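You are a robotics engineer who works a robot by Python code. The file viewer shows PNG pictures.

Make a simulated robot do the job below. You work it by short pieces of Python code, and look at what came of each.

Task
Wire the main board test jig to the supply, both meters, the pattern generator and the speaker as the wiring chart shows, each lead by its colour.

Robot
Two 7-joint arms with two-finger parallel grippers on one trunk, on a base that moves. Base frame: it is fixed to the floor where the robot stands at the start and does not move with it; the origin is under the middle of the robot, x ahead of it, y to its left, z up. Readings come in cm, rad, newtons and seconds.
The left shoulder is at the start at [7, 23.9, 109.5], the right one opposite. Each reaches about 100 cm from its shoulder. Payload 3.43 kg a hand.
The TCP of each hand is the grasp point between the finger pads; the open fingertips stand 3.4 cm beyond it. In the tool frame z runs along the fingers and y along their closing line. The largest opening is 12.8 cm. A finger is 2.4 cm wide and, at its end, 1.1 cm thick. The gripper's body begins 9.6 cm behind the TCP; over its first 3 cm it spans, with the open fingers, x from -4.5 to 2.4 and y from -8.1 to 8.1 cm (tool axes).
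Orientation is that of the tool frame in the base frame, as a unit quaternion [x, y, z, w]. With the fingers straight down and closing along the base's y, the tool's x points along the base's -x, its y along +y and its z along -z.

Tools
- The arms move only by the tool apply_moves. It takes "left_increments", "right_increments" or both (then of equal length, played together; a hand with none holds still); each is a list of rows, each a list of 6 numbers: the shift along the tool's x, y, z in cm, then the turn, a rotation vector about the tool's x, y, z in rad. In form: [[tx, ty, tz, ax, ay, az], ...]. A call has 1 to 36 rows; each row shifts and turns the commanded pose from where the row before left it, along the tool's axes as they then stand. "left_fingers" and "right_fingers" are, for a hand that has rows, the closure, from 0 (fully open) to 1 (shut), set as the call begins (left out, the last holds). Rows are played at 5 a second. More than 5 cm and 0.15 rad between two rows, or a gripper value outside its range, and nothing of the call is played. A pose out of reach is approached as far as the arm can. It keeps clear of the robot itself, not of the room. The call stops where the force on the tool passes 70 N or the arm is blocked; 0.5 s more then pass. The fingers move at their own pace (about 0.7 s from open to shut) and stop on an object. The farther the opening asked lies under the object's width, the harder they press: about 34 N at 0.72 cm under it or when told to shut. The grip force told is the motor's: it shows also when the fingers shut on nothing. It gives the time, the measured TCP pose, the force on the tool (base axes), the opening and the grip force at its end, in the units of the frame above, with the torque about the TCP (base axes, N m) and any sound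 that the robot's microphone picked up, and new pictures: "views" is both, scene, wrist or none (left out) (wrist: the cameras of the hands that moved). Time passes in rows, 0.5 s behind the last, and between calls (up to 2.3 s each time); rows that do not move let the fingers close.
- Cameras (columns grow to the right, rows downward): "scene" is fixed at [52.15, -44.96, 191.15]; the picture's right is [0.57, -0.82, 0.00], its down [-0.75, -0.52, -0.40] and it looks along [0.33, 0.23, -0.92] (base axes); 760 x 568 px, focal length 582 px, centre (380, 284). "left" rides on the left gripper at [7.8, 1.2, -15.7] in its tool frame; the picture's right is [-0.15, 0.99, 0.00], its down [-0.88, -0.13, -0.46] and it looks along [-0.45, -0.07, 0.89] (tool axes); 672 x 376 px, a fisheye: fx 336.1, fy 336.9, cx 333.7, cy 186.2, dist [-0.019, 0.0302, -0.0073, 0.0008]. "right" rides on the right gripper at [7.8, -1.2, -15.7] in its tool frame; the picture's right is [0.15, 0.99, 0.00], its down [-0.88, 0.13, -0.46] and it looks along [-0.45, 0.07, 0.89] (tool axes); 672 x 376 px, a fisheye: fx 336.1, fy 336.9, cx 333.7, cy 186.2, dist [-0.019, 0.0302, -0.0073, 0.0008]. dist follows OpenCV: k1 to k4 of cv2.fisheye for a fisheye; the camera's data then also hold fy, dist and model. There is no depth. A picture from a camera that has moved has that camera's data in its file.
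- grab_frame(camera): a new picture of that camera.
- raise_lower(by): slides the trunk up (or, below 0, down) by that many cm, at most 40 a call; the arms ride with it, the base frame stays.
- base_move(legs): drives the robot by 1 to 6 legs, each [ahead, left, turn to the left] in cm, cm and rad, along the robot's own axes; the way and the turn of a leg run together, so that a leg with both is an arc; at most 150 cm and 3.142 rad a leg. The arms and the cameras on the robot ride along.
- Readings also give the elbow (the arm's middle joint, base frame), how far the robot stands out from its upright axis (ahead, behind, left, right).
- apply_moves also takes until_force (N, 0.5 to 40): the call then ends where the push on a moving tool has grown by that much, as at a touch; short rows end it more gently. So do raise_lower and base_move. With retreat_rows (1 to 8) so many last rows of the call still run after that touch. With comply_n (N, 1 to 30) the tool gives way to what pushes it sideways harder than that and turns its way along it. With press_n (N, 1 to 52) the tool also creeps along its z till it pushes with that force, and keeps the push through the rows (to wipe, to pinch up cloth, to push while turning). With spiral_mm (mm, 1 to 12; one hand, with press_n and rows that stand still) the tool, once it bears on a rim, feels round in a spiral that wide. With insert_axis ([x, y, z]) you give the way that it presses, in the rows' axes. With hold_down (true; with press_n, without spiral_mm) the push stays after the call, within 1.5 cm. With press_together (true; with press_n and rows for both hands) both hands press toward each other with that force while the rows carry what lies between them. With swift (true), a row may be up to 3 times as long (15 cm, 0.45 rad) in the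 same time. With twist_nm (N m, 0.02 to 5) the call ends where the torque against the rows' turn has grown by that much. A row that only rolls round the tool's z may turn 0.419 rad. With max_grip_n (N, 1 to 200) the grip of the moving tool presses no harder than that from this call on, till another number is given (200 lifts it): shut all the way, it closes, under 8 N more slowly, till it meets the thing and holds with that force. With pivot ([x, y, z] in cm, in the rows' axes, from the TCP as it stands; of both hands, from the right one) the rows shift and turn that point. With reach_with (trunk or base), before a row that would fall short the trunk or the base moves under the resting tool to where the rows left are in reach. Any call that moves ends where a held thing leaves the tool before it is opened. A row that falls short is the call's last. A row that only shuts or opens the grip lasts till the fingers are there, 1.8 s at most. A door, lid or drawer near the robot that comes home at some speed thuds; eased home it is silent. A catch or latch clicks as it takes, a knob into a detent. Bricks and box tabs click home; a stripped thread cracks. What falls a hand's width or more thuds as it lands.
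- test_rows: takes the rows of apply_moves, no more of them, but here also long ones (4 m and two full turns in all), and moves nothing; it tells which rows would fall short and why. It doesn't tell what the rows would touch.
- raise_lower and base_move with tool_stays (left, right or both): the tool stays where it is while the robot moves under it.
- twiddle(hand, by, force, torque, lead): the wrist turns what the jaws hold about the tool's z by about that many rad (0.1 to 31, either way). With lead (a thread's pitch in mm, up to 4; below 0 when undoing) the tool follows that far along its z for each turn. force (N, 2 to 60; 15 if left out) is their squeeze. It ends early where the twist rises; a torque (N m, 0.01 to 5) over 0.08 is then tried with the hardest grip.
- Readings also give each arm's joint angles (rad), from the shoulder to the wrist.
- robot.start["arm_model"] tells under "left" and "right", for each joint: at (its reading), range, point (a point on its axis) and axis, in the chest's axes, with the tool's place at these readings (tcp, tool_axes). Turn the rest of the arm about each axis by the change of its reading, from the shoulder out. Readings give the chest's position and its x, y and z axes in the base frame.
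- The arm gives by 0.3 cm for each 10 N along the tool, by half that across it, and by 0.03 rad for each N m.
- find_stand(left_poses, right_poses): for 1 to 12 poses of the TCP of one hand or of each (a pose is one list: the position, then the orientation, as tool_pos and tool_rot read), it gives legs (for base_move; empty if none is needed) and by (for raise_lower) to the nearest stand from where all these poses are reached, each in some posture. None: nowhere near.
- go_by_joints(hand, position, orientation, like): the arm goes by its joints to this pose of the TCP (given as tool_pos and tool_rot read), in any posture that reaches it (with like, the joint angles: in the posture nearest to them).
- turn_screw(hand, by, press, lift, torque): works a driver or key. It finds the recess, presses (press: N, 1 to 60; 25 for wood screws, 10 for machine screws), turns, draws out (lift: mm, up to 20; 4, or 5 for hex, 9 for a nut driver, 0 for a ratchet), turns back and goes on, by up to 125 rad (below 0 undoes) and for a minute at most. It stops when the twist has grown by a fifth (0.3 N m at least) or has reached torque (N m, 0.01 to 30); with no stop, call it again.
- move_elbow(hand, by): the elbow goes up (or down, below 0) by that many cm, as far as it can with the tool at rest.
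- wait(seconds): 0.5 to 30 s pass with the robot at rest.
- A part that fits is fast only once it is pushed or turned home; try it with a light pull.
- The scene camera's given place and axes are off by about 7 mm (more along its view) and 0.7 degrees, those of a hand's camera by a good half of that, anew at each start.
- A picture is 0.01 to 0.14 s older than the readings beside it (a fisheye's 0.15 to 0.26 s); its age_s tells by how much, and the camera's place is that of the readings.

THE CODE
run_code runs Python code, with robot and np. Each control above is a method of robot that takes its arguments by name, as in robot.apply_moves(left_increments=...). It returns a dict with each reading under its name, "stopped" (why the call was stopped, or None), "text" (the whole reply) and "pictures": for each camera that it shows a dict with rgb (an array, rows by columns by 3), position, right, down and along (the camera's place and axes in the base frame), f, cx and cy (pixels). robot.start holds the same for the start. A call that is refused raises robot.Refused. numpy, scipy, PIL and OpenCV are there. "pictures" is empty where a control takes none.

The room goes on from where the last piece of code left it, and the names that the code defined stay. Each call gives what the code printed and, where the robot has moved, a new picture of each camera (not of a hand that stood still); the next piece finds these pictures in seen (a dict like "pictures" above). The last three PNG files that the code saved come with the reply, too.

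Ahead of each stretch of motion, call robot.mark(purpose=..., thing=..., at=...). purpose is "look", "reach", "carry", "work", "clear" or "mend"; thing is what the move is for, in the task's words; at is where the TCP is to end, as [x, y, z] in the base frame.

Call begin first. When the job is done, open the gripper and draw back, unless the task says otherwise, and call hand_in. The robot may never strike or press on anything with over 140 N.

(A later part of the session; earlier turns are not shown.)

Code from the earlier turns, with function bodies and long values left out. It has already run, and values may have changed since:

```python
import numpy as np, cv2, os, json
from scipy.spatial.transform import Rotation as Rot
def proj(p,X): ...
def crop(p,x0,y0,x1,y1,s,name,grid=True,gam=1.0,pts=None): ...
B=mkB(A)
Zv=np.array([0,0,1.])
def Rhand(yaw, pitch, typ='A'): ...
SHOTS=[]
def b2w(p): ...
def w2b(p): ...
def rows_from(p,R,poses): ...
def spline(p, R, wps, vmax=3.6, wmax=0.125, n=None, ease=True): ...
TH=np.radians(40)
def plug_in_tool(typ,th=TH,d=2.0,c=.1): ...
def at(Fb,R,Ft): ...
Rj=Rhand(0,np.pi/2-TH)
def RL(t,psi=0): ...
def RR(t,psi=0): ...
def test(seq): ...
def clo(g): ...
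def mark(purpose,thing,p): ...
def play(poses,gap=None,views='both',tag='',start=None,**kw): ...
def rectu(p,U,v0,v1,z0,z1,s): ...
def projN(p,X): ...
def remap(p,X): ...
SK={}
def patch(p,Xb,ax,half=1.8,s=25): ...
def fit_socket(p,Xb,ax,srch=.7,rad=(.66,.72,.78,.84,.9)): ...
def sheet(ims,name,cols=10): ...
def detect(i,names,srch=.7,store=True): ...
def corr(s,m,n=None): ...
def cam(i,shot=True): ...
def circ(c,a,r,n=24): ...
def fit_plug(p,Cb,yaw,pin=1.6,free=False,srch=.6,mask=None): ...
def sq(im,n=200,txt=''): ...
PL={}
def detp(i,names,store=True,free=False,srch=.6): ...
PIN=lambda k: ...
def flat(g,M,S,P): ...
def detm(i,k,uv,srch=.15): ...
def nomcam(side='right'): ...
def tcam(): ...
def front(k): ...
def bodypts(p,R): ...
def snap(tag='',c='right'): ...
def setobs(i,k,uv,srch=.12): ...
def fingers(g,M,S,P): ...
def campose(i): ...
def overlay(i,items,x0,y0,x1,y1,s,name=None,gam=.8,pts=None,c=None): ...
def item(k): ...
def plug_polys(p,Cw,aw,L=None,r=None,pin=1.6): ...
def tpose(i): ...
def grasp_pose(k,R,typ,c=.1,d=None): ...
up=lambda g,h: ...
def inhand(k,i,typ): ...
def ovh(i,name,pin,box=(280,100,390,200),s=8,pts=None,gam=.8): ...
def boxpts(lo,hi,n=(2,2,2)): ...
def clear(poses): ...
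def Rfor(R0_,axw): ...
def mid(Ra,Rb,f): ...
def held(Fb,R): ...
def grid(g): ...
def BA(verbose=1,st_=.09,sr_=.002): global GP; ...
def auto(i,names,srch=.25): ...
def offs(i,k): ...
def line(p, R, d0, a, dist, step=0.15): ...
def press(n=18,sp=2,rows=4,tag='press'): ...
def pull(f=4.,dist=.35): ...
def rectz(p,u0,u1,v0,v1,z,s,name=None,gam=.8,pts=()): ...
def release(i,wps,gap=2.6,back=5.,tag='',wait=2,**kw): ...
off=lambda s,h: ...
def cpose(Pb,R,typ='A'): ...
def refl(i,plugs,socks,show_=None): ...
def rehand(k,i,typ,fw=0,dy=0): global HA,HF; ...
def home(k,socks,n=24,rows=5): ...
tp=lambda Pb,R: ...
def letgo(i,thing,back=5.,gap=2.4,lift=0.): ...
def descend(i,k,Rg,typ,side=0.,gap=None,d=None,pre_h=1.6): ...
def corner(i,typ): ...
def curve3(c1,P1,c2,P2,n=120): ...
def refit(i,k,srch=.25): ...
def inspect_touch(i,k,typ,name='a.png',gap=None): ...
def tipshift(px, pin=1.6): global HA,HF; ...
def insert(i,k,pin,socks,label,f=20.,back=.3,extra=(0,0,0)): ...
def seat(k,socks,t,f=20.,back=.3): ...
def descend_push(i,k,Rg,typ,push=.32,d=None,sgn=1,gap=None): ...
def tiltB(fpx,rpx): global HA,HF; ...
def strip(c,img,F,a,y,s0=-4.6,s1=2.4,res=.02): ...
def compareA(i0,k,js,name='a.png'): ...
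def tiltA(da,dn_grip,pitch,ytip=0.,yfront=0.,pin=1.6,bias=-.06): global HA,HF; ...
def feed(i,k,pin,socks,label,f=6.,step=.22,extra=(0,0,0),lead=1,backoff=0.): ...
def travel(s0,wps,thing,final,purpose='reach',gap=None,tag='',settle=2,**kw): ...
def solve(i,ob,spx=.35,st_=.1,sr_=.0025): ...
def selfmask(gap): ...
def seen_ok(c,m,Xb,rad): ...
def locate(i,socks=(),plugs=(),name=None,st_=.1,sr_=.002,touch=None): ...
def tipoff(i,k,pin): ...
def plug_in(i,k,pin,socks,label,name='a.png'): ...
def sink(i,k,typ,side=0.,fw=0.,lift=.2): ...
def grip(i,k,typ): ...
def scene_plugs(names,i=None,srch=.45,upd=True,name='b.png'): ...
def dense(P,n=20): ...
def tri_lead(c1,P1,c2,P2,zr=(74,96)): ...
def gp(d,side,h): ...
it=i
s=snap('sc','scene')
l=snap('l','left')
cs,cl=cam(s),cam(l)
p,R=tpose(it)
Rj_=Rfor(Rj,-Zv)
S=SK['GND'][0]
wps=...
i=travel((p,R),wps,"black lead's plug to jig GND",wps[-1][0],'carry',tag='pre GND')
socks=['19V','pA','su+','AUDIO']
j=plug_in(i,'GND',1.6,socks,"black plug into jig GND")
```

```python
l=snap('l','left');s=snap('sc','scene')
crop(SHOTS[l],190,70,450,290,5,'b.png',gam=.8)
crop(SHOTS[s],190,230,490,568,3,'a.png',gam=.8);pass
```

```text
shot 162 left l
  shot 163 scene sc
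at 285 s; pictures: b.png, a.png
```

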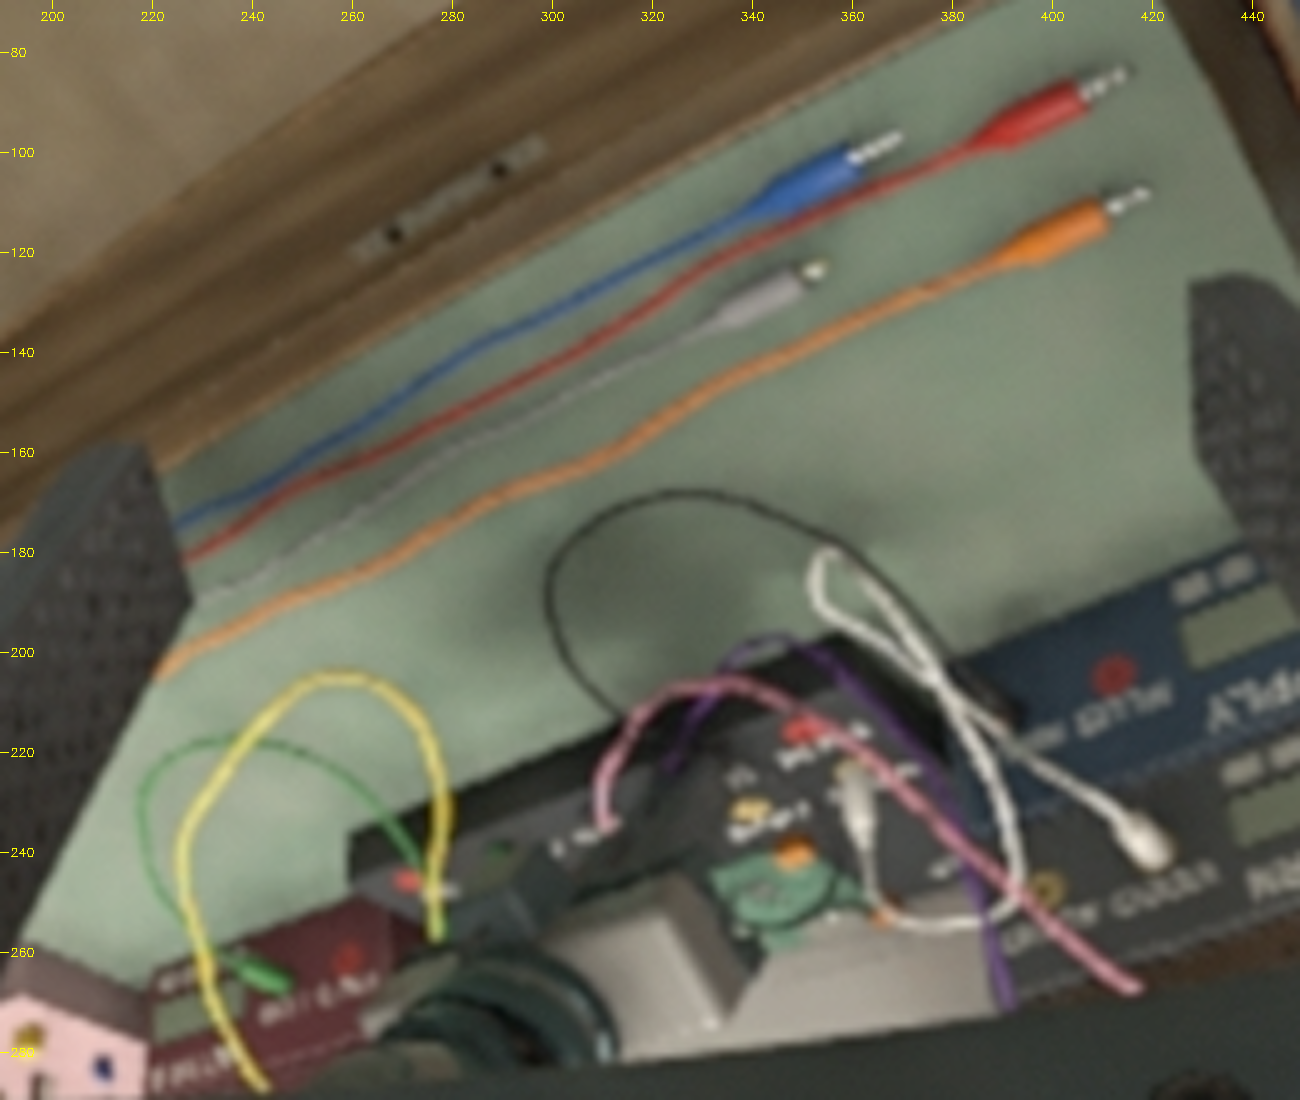

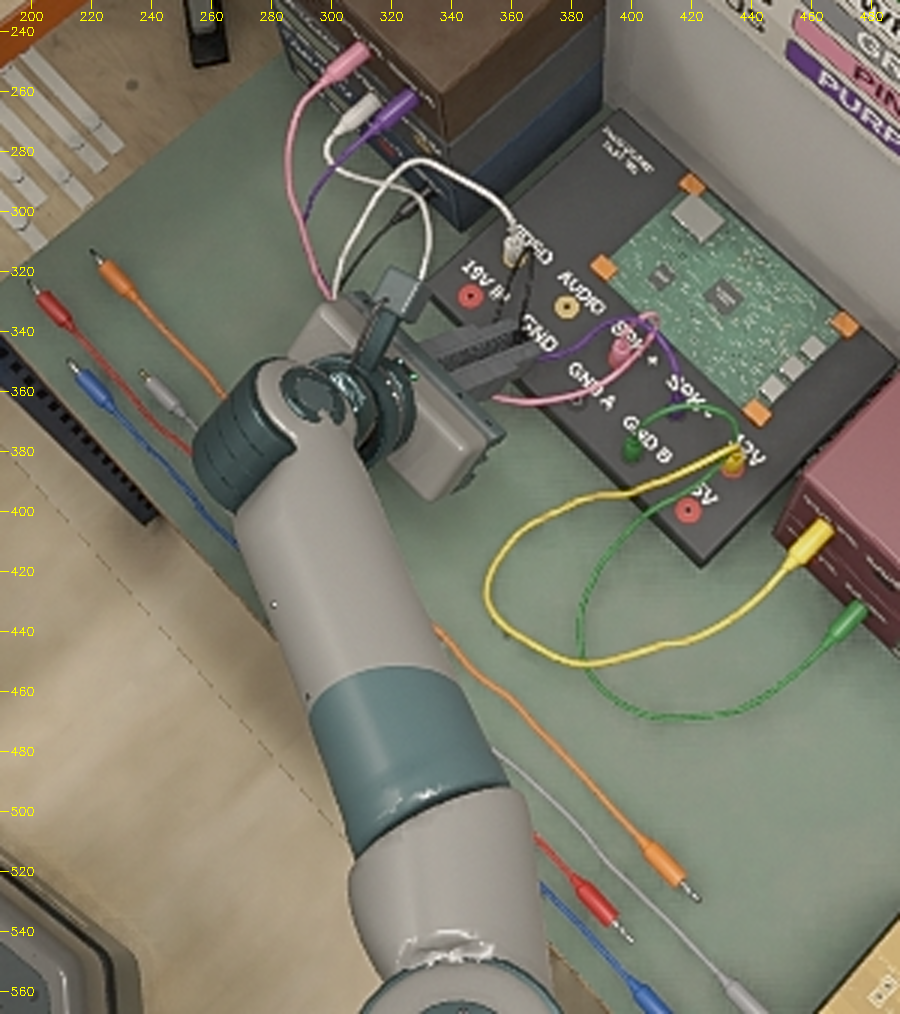

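```python
scene_plugs(['orangeL','redL','blueL','greyL'],name='b.png')
k='orangeL';Rg=Rhand(PL[k][1],TH,'B');G=grasp_pose(k,Rg,'B',c=0,d=2.);pre=(G[0]+b2w([0,-.3,2.8]),Rg)
p,R=tpose(j);e0=(p-R[:,2]*6.,R)
print(Rot.from_matrix(Rg@R.T).as_rotvec()@B)
wps=[tp([73.,-3.,86.],mid(R,Rg,.2)),tp([67.,6.,86.],mid(R,Rg,.65)),tp([67.2,15.,82.],mid(R,Rg,.97)),pre]
ps=spline(*e0,wps);print(clear(ps));t=robot.test_rows(right_increments=rows_from(p,R,[e0]+ps))['text'];print(t[:600])
```

```text
orangeL [67.56 18.05 74.7 ] 1.564 moved [-0.   -0.04] 21.0
redL [63.01 19.45 74.7 ] 1.576 moved [0.01 0.  ] 21.3
blueL [61.37 12.96 74.69] 1.583 moved [-0.02  0.01] 17.6
greyL [64.45  9.39 74.71] 1.603 moved [-0.05  0.19] 8.9
[ 1.22  1.2  -1.22]
{}
every row is in reach
at 285 s; pictures: scene, b.png
```

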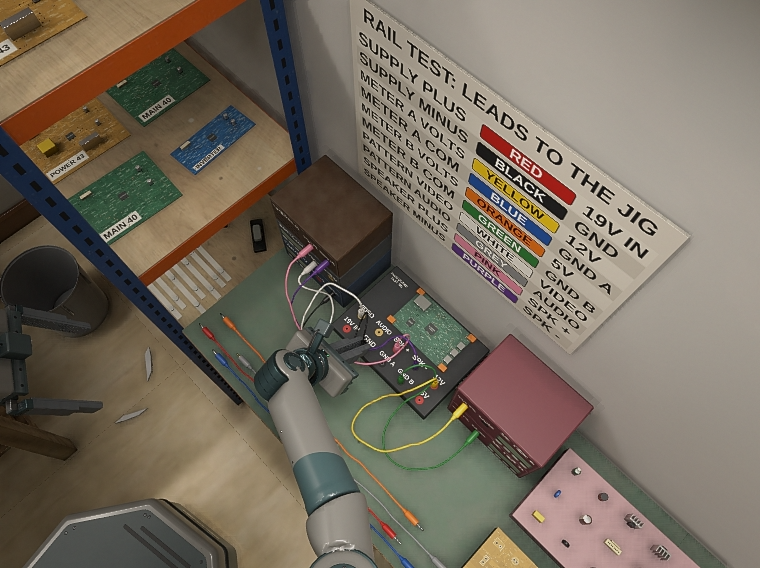

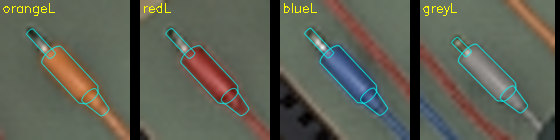

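```python
e=letgo(j,"black lead's plug",back=6.,gap=2.1)
i=travel(e,wps,"orange lead's left plug",G[0],gap=2.1,tag='pre orangeL')
locate(i,['su+','pA','19V'],['orangeL','redL','blueL'],name='c.png');
C,y,z,q,im=fit_plug(cam(i),*PL[k],pin=1.6,srch=.15);print(C,y,z,q)
overlay(i,[item(k)],240,40,430,190,6,'a.png')
```

```text
t=286.7 stop=None right tcpB=[77.47 -6.44 85.08] zB=[ 0.65 -0.01 -0.76] F=[0.29 0.06 0.6 ] gap=2.14 grip=0.1 q=[ 1.55  0.64 -1.73  1.79 -2.34  1.31  1.5 ] elbB=[ 51.41 -38.17 109.18]
   right joints allow a turn about the tool's z of: [2.094, -4.887]
   err [ 0.08 -0.21 -0.25] [0.007, -0.004, -0.001] rows 5
clear {} 20
t=291.1 stop=None right tcpB=[67.53 15.19 80.02] zB=[ 0.    0.77 -0.64] F=[-0.05  1.31 -0.9 ] gap=2.14 grip=0.1 q=[ 1.13  0.48 -1.23  1.5  -1.53  0.88  2.55] elbB=[ 50.11 -32.45  93.49]
   right joints allow a turn about the tool's z of: [0.524, -5.411]
   err [-0.03 -0.12 -0.02] [0.007, -0.002, 0.001] rows 22
  shot 164 right pre orangeL
  loc 164 3 rms 0.31 [ 0.03  0.11 -0.05] {}
[67.52 18.13 74.7 ] 1.55530932301033 [-0.04  0.04 -0.02] 21.672964096069336
at 291 s; pictures: scene, right, c.png, a.png
```

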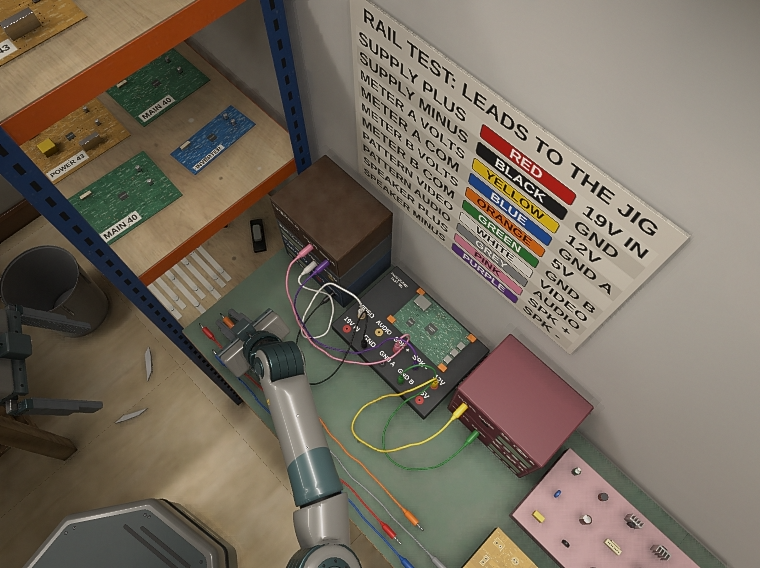

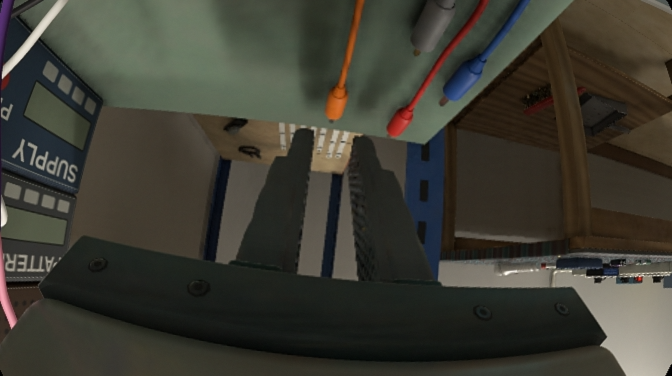

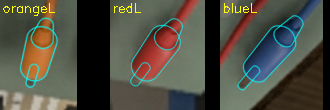

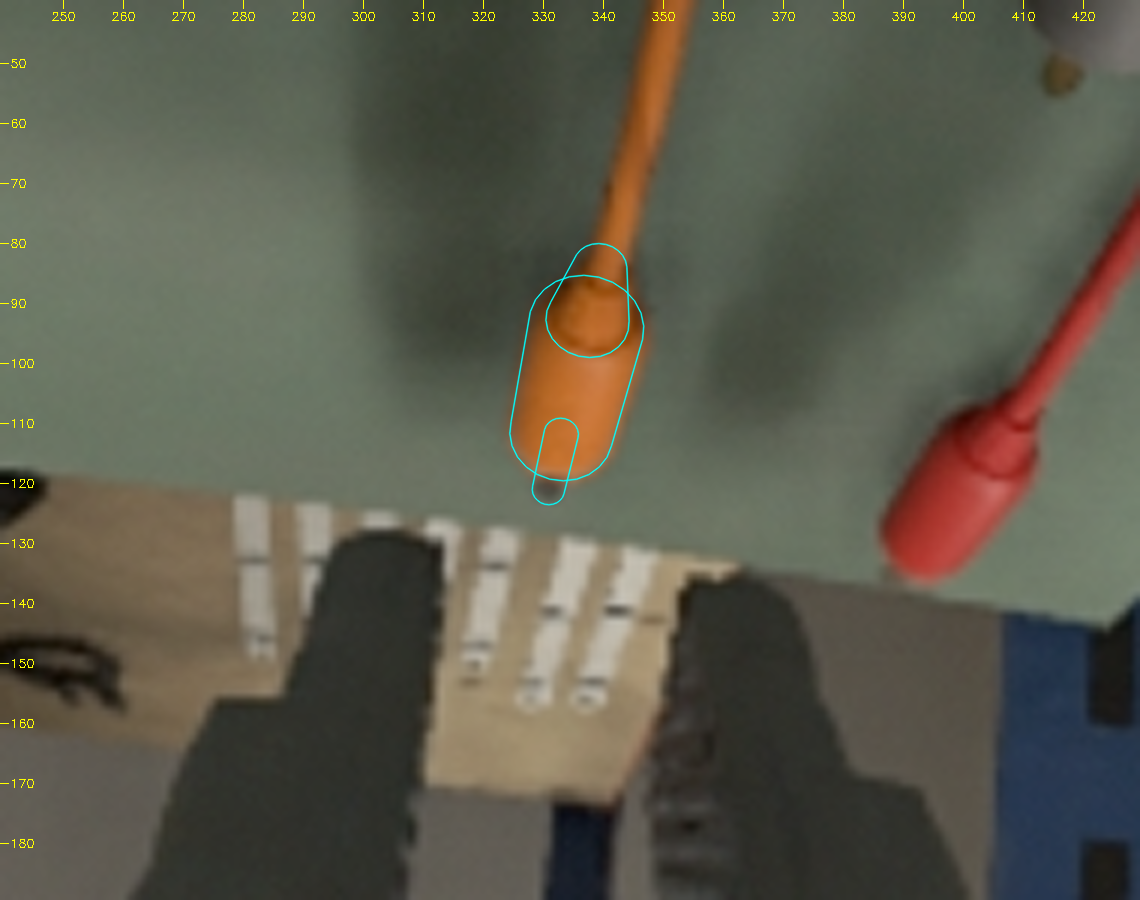

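```python
PL[k]=[np.array([67.54,18.08,74.7]),1.563]
i=descend(i,k,Rg,'B',d=2.05)
locate(i,['su+','pA'],['redL','blueL'],name='c.png',touch='B')
print(inspect_touch(i,k,'B','a.png'))
```

```text
t=294.2 stop=stopped in row 10 (right hand): the force on the tool changed by as much as was asked; the commanded pose now lies on the row's line, as far along as the tool got right tcpB=[67.55 15.66 77.15] zB=[-0.    0.76 -0.65] F=[-0.08 -0.12  1.8 ] gap=2.14 grip=0.2 q=[ 1.1   0.46 -1.24  1.46 -1.54  0.87  2.52] elbB=[ 49.74 -31.3   91.99]
   right joints allow a turn about the tool's z of: [0.524, -5.411] | stopped in row 10 (right hand): the force on the tool changed by as much as was asked; the commanded pose now lies on the row's line, as far along as the tool got
   err [0.01 0.11 0.31] [-0.005, 0.001, 0.003] rows 10
  shot 165 right touch orangeL
  loc 165 1 rms 0.09 [-0.07 -0.02  0.04] {}
corner [67.64 17.45 74.07] above mat -0.06
d 1.98 side -0.11
-0.06139593485725925
at 294 s; pictures: scene, right, c.png, a.png
```

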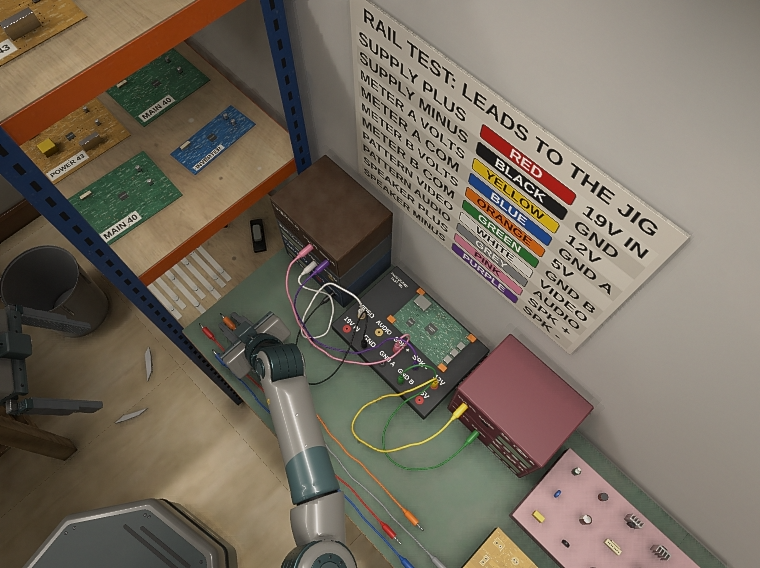

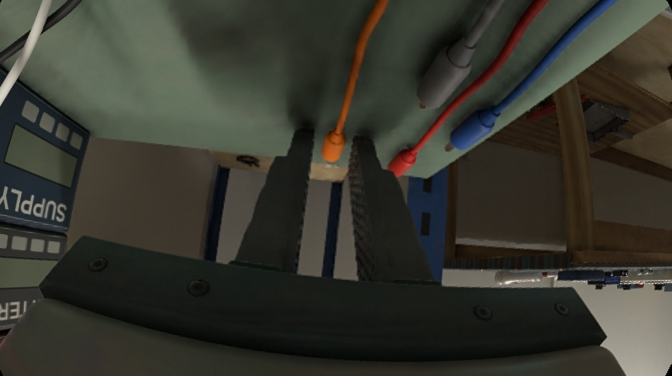

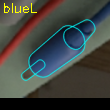

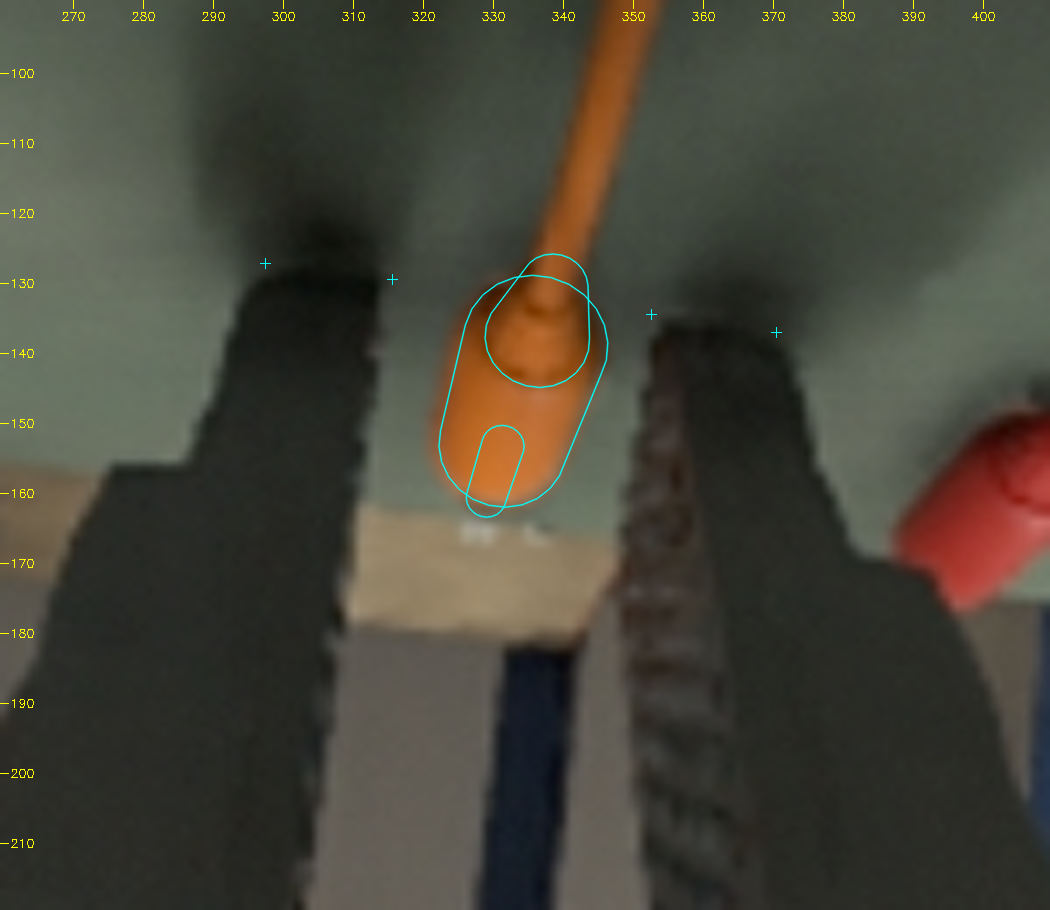

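```python
it=i;j=grip(i,k,'B');ovh(j,'b.png',1.6,box=(290,100,380,190),s=9)
s=snap('sc','scene');l=snap('l','left')
crop(SHOTS[s],340,340,490,490,7,'a.png',gam=.8)
crop(SHOTS[l],200,180,330,290,8,'c.png',gam=.8);pass
```

```text
t=295.1 stop=None right tcpB=[67.58 15.62 77.15] zB=[ 0.    0.76 -0.65] F=[0.38 0.68 1.1 ] gap=1.05 grip=34.5 q=[ 1.1   0.46 -1.24  1.46 -1.54  0.87  2.51] elbB=[ 49.87 -31.5   92.16]
   right joints allow a turn about the tool's z of: [0.524, -5.411]
   err [-0.07 -0.02 -0.04] [0.001, 0.0, -0.002] rows 3
  shot 166 right grip orangeL
HF [-0.56  0.    4.51] [-0.65  0.    0.76]
  shot 167 scene sc
  shot 168 left l
at 295 s; pictures: scene, right, b.png, a.png, c.png
```

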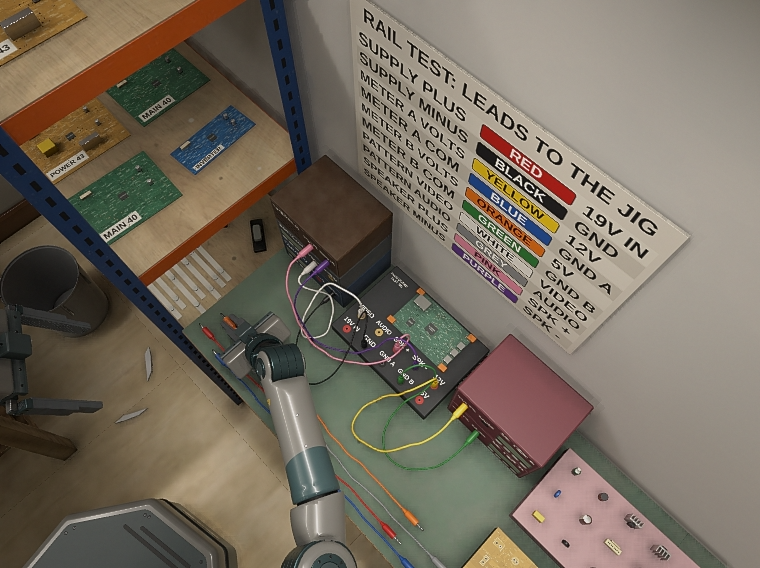

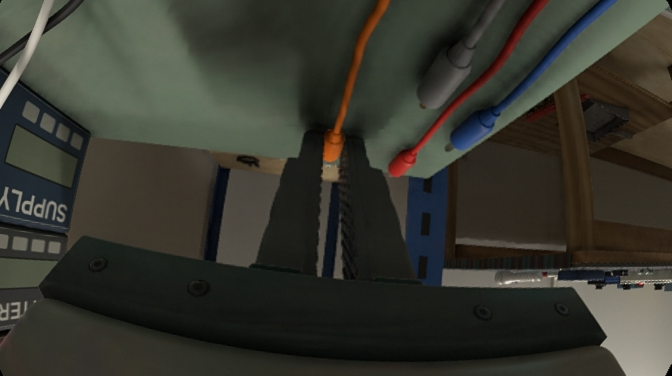

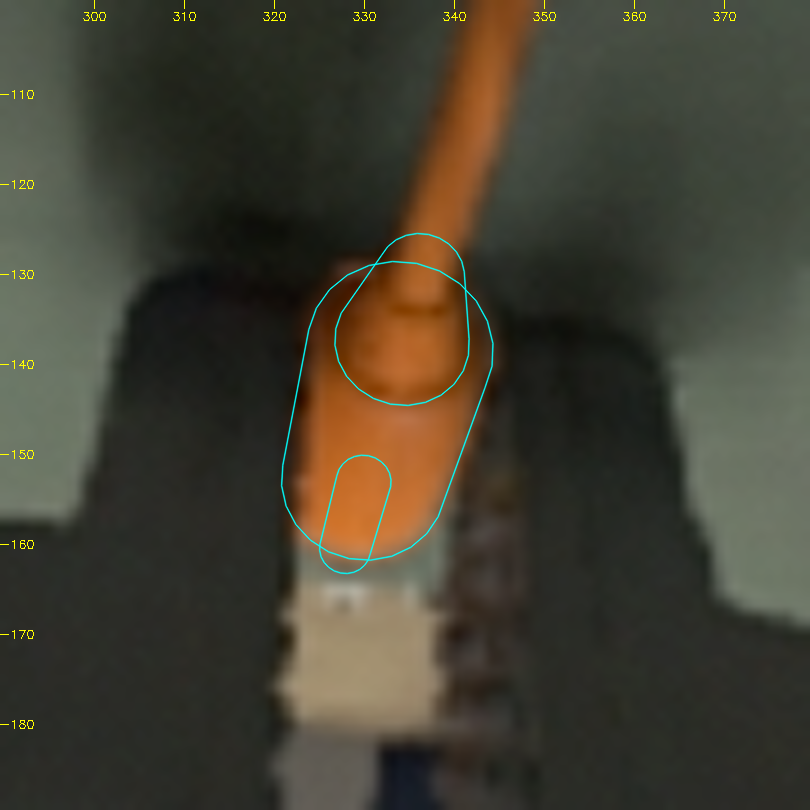

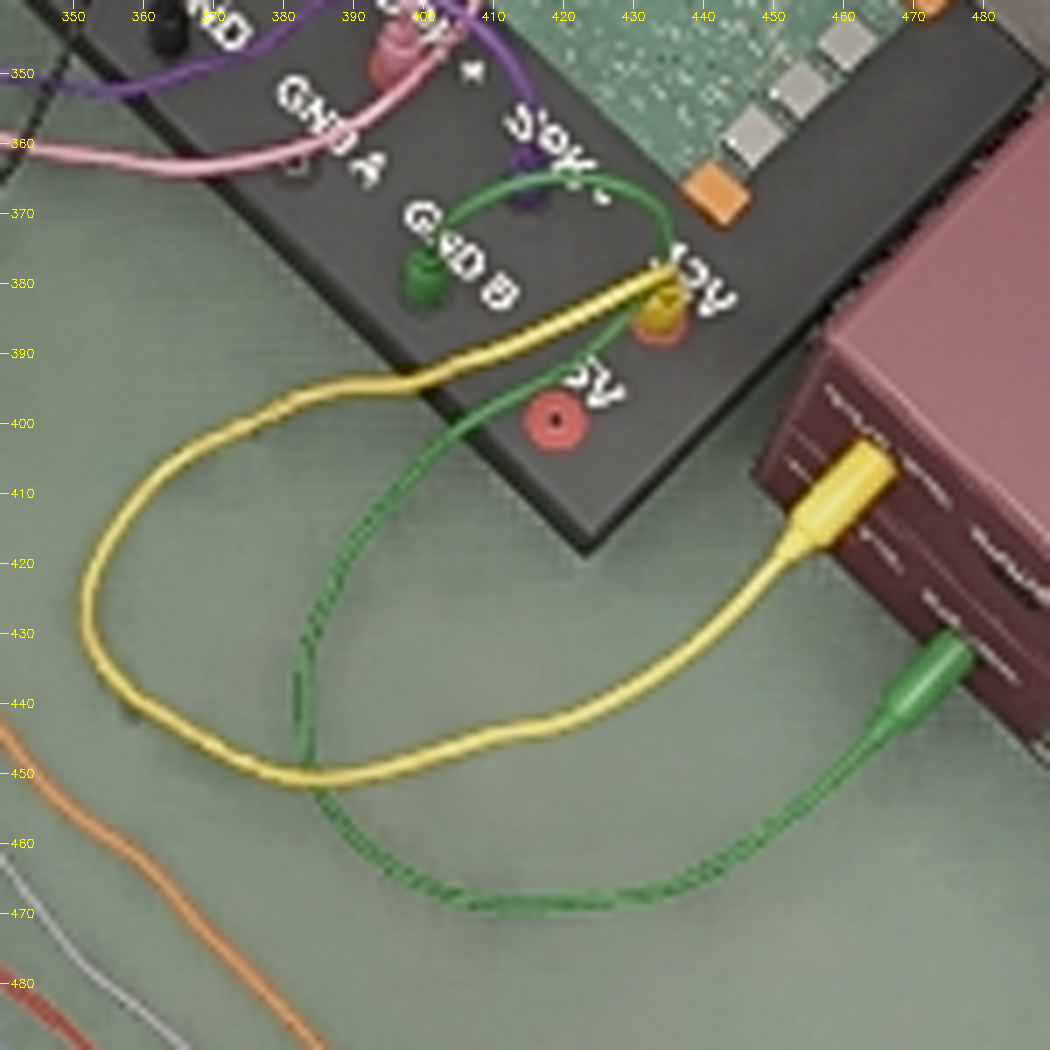

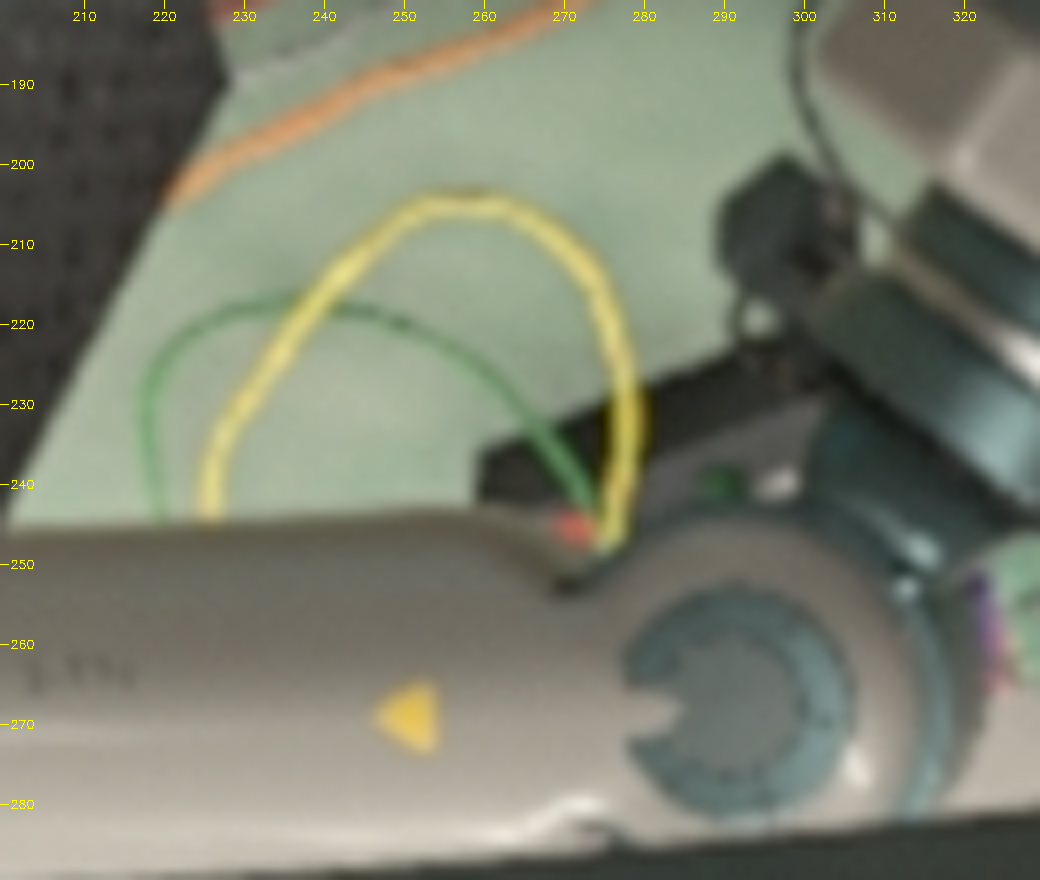

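```python
p,R=tpose(it);Rj_=Rfor(Rj,-Zv);S=SK['5V'][0]
wps=[(p+Zv*3+b2w([0,-.5,0]),R),held([67.5,12.,83.],mid(R,Rj_,.2)),held([69.5,-5.,86.],mid(R,Rj_,.65)),held([76.,-20.5,86.5],mid(R,Rj_,.97)),held([82.6,-23.3,82.3],Rj_),held(S+[0,0,2.3],Rj_)]
i=travel((p,R),wps,"orange lead's plug to jig 5V",wps[-1][0],'carry',tag='pre 5V')
socks=['19V','AUDIO','GNDA','BV','AC','pA']
locate(i,socks,name='c.png');offs(i,'5V');ovh(i,'a.png',1.6,box=(260,100,410,240),s=7,pts=[proj(cam(i),b2w(S))])
```

```text
clear {} 22
t=300.5 stop=None right tcpB=[ 80.93 -22.31  83.09] zB=[ 0.65  0.   -0.76] F=[-0.04  0.2   0.  ] gap=1.05 grip=34.0 q=[ 1.47  0.93 -1.63  1.75 -2.32  1.12  1.22] elbB=[ 45.02 -48.65 106.3 ]
   right joints allow a turn about the tool's z of: [2.618, -4.712]
   err [-0.23 -0.34 -0.09] [0.005, -0.001, -0.006] rows 24
  shot 169 right pre 5V
  loc 169 4 rms 0.13 [ 0.04 -0.03  0.  ] {}
front [ 83.47 -22.26  79.38] axis [0.004, 0.005, -1.0] dist along 2.3 lateral need [0.16 0.28 0.  ]
at 301 s; pictures: scene, right, c.png, a.png
```

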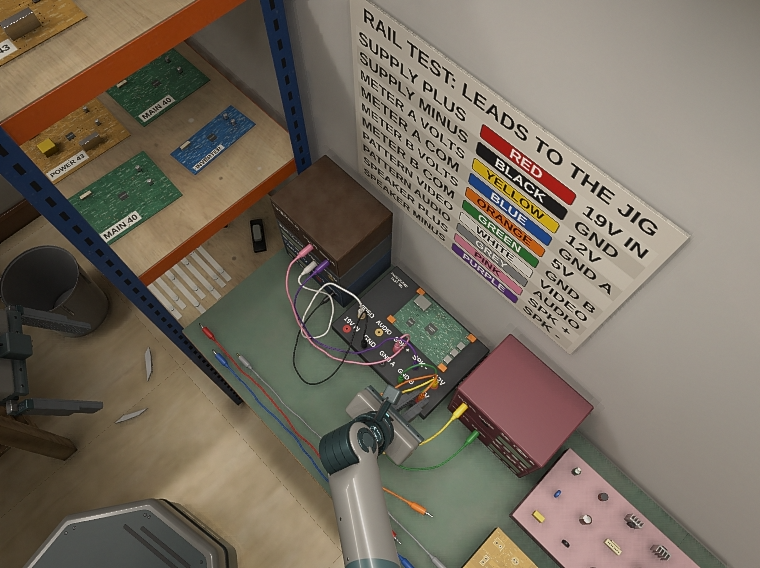

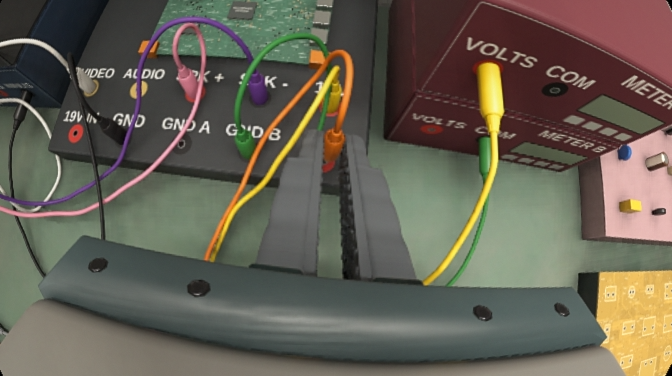

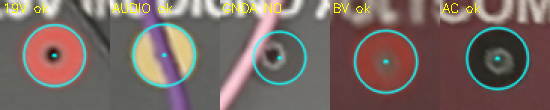

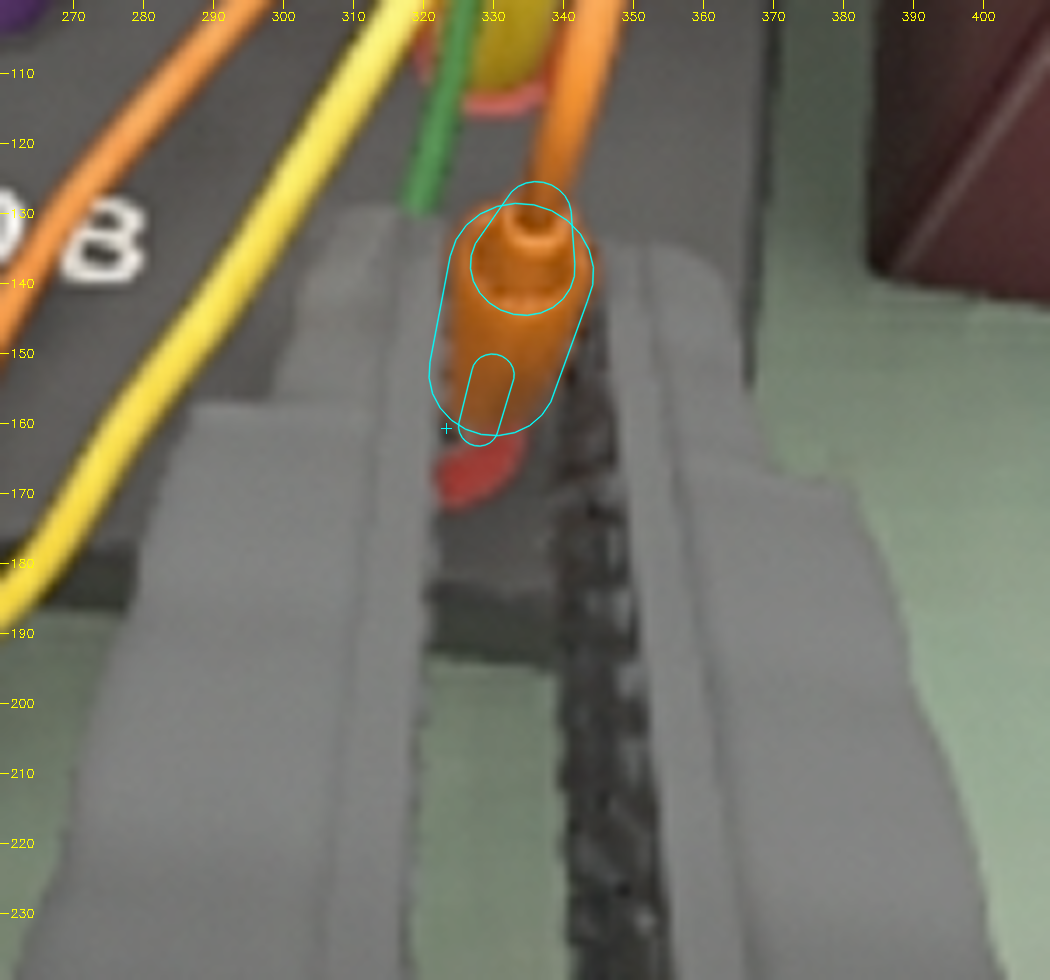

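```python
socks=['19V','AUDIO','BV','AC']
j=plug_in(i,'5V',1.6,socks,"orange plug into jig 5V")
```

```text
tip gap 0.7 side [0.17 0.29 0.  ]
t=301.1 stop=None right tcpB=[ 81.27 -21.93  82.83] zB=[ 0.65  0.   -0.76] F=[ 0.25 -0.77  0.1 ] gap=1.05 grip=34.5 q=[ 1.46  0.92 -1.63  1.74 -2.33  1.11  1.23] elbB=[ 45.1  -48.68 105.77]
   right joints allow a turn about the tool's z of: [2.618, -4.712]
   err [ 0.18  0.12 -0.04] [0.0, 0.003, 0.0] rows 2
  shot 170 right aim 5V
  loc 170 4 rms 0.12 [ 0.06  0.05 -0.26] {}
tip gap 0.61 side [0.05 0.04 0.  ]
tip gap 0.61 side [0.04 0.04 0.  ]
t=303.5 stop=stopped in row 9 (right hand): the force on the tool changed by as much as was asked; the commanded pose now lies on the row's line, as far along as the tool got right tcpB=[ 81.14 -21.98  81.38] zB=[ 0.65 -0.01 -0.76] F=[-0.24 -0.35  1.2 ] gap=1.05 grip=34.3 q=[ 1.43  0.92 -1.64  1.74 -2.37  1.1   1.25] elbB=[ 45.11 -48.28 105.27]
   right joints allow a turn about the tool's z of: [2.618, -4.712] | stopped in row 9 (right hand): the force on the tool changed by as much as was asked; the commanded pose now lies on the row's line, as far along as the tool got
   err [0.01 0.   0.43] [-0.006, -0.004, -0.004] rows 10
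  shot 171 right in 5V
  loc 171 4 rms 0.09 [-0.02 -0.01 -0.04] {}
front [ 83.6  -21.94  77.73] axis [0.008, -0.001, -1.0] dist along 0.65 lateral need [ 0.04 -0.03  0.  ]
t=306.5 stop=None right tcpB=[ 81.17 -21.78  80.79] zB=[ 0.65 -0.01 -0.76] F=[-0.41 -3.23  0.1 ] gap=1.05 grip=33.7 q=[ 1.41  0.91 -1.62  1.73 -2.38  1.1   1.25] elbB=[ 45.29 -48.11 104.75]
   right joints allow a turn about the tool's z of: [2.618, -4.712] | a touch in row 10; it went on from row 14 | heard: snap
  shot 172 right home 5V
  loc 172 4 rms 0.11 [ 0.02 -0.01 -0.1 ] {}
front [ 83.71 -21.95  77.12] axis [0.008, 0.0, -1.0] dist along 0.04 lateral need [-0.07 -0.02 -0.  ]
SEATED
at 307 s; pictures: scene, right, a.png
```

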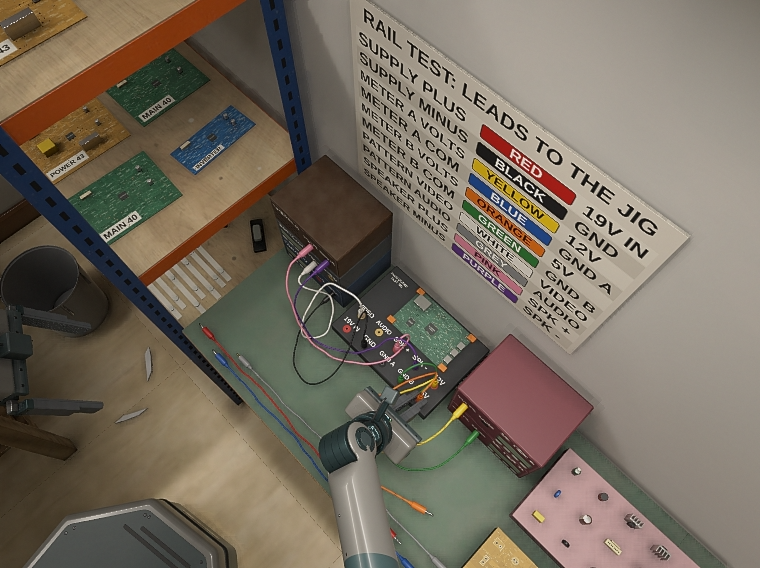

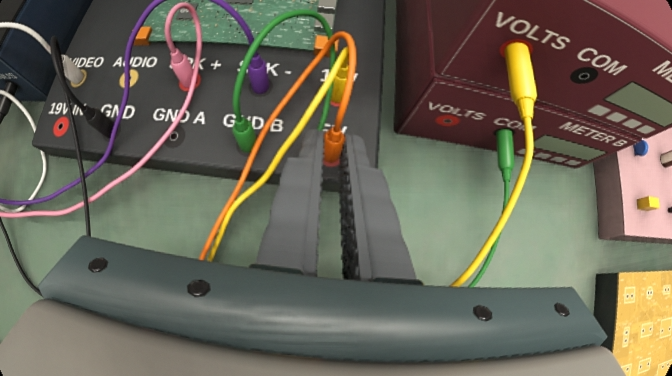

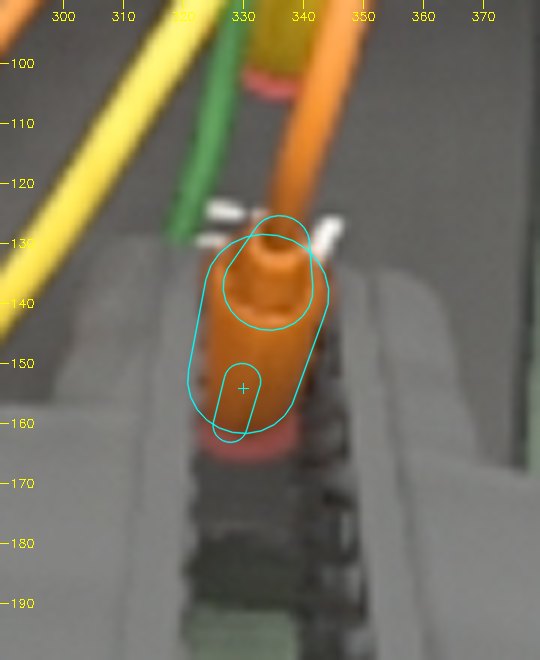

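```python
s=snap('sc','scene');l=snap('l','left')
c=dict(cam(s));c['rgb']=SHOTS[s]['rgb']
rectz(c,57,80,-50,-20,74.7,30,'a.png',pts=[PL[q][0] for q in ['orangeR','greyR','redR','blueR']])
crop(SHOTS[l],190,110,400,290,5,'b.png',gam=.8);pass
```

```text
shot 173 scene sc
  shot 174 left l
at 307 s; pictures: a.png, b.png
```

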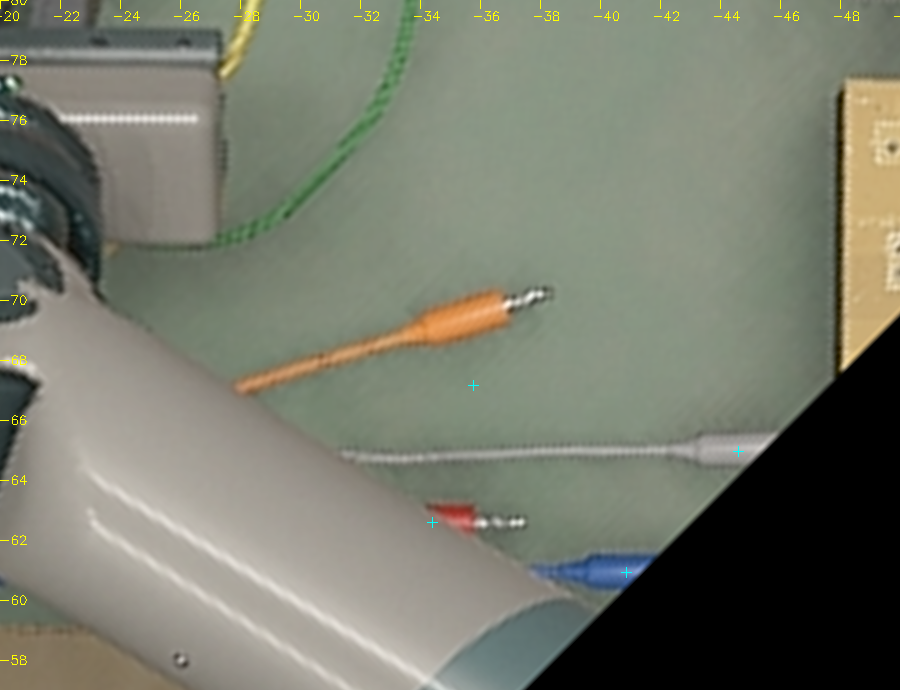

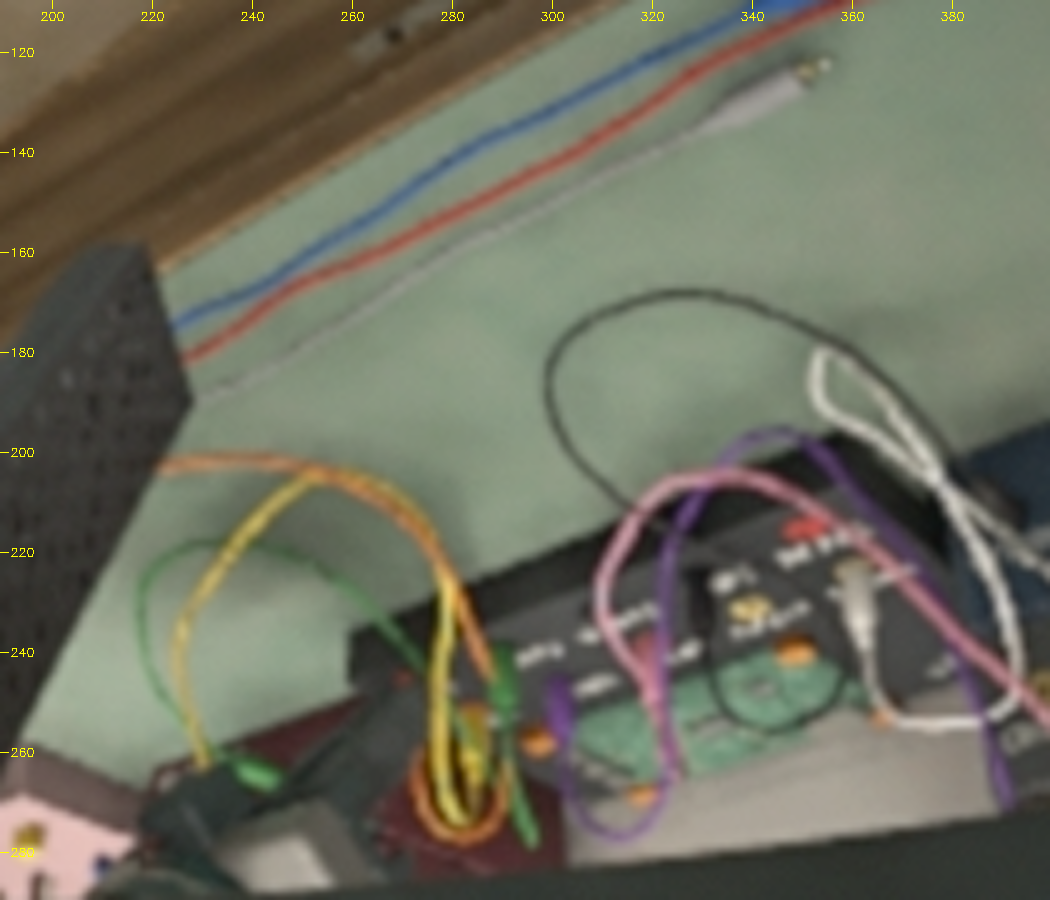

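```python
k='orangeR';PL[k]=[np.array([69.45,-35.5,74.7]),-1.30]
scene_plugs([k],name='b.png');refit(s,k)
Rg=Rhand(PL[k][1],TH,'A');G=grasp_pose(k,Rg,'A',c=0,d=1.87);pre=(G[0]+b2w([0,.3,2.8]),Rg)
p,R=tpose(j);e0=(p-R[:,2]*6.,R)
wps=[tp([72.5,-26.,86.5],mid(R,Rg,.4)),tp([69.3,-33.5,82.],mid(R,Rg,.95)),pre]
ps=spline(*e0,wps);print(clear(ps));t=robot.test_rows(right_increments=rows_from(p,R,[e0]+ps))['text'];print(t[:600])
assert 'every row is in reach' in t
e=letgo(j,"orange lead's plug",back=6.,gap=2.0)
i=travel(e,wps,"orange lead's right plug",G[0],gap=2.1,tag='pre orangeR')
locate(i,['BV','AC'],['redR','blueR','greyR'],name='c.png');refit(i,k)
overlay(i,[item(k)],240,80,430,230,6,'a.png')
```

```text
orangeR [ 69.4  -35.47  74.7 ] -1.27 moved [-0.05  0.03] 21.6
orangeR [ 69.4  -35.48  74.7 ] -1.269 [-0.05  0.02] 21.6
{}
every row is in reach
t=308.4 stop=None right tcpB=[ 77.32 -21.72  85.5 ] zB=[ 0.64 -0.   -0.76] F=[ 0.25 -0.26  0.1 ] gap=2.05 grip=0.0 q=[ 1.47  0.98 -1.58  1.89 -2.33  1.22  1.27] elbB=[ 43.92 -50.3  106.59]
   right joints allow a turn about the tool's z of: [2.618, -4.712]
   err [0.05 0.17 0.06] [0.005, 0.012, 0.001] rows 5
clear {} 13
t=311.4 stop=None right tcpB=[ 68.79 -32.85  80.13] zB=[ 0.22 -0.73 -0.64] F=[-0.72  0.07 -0.5 ] gap=2.05 grip=0.0 q=[ 1.61  0.76 -2.02  1.77 -2.15  1.86  2.5 ] elbB=[ 49.08 -43.01 109.27]
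   right joints allow a turn about the tool's z of: [0.524, -5.585]
   err [0.09 0.07 0.09] [-0.004, 0.007, 0.001] rows 15
  shot 175 right pre orangeR
  loc 175 3 rms 0.13 [-0.02  0.02 -0.11] {}
orangeR [ 69.43 -35.49  74.7 ] -1.273 [ 0.03 -0.01] 27.7
at 311 s; pictures: scene, right, b.png, c.png, a.png
```

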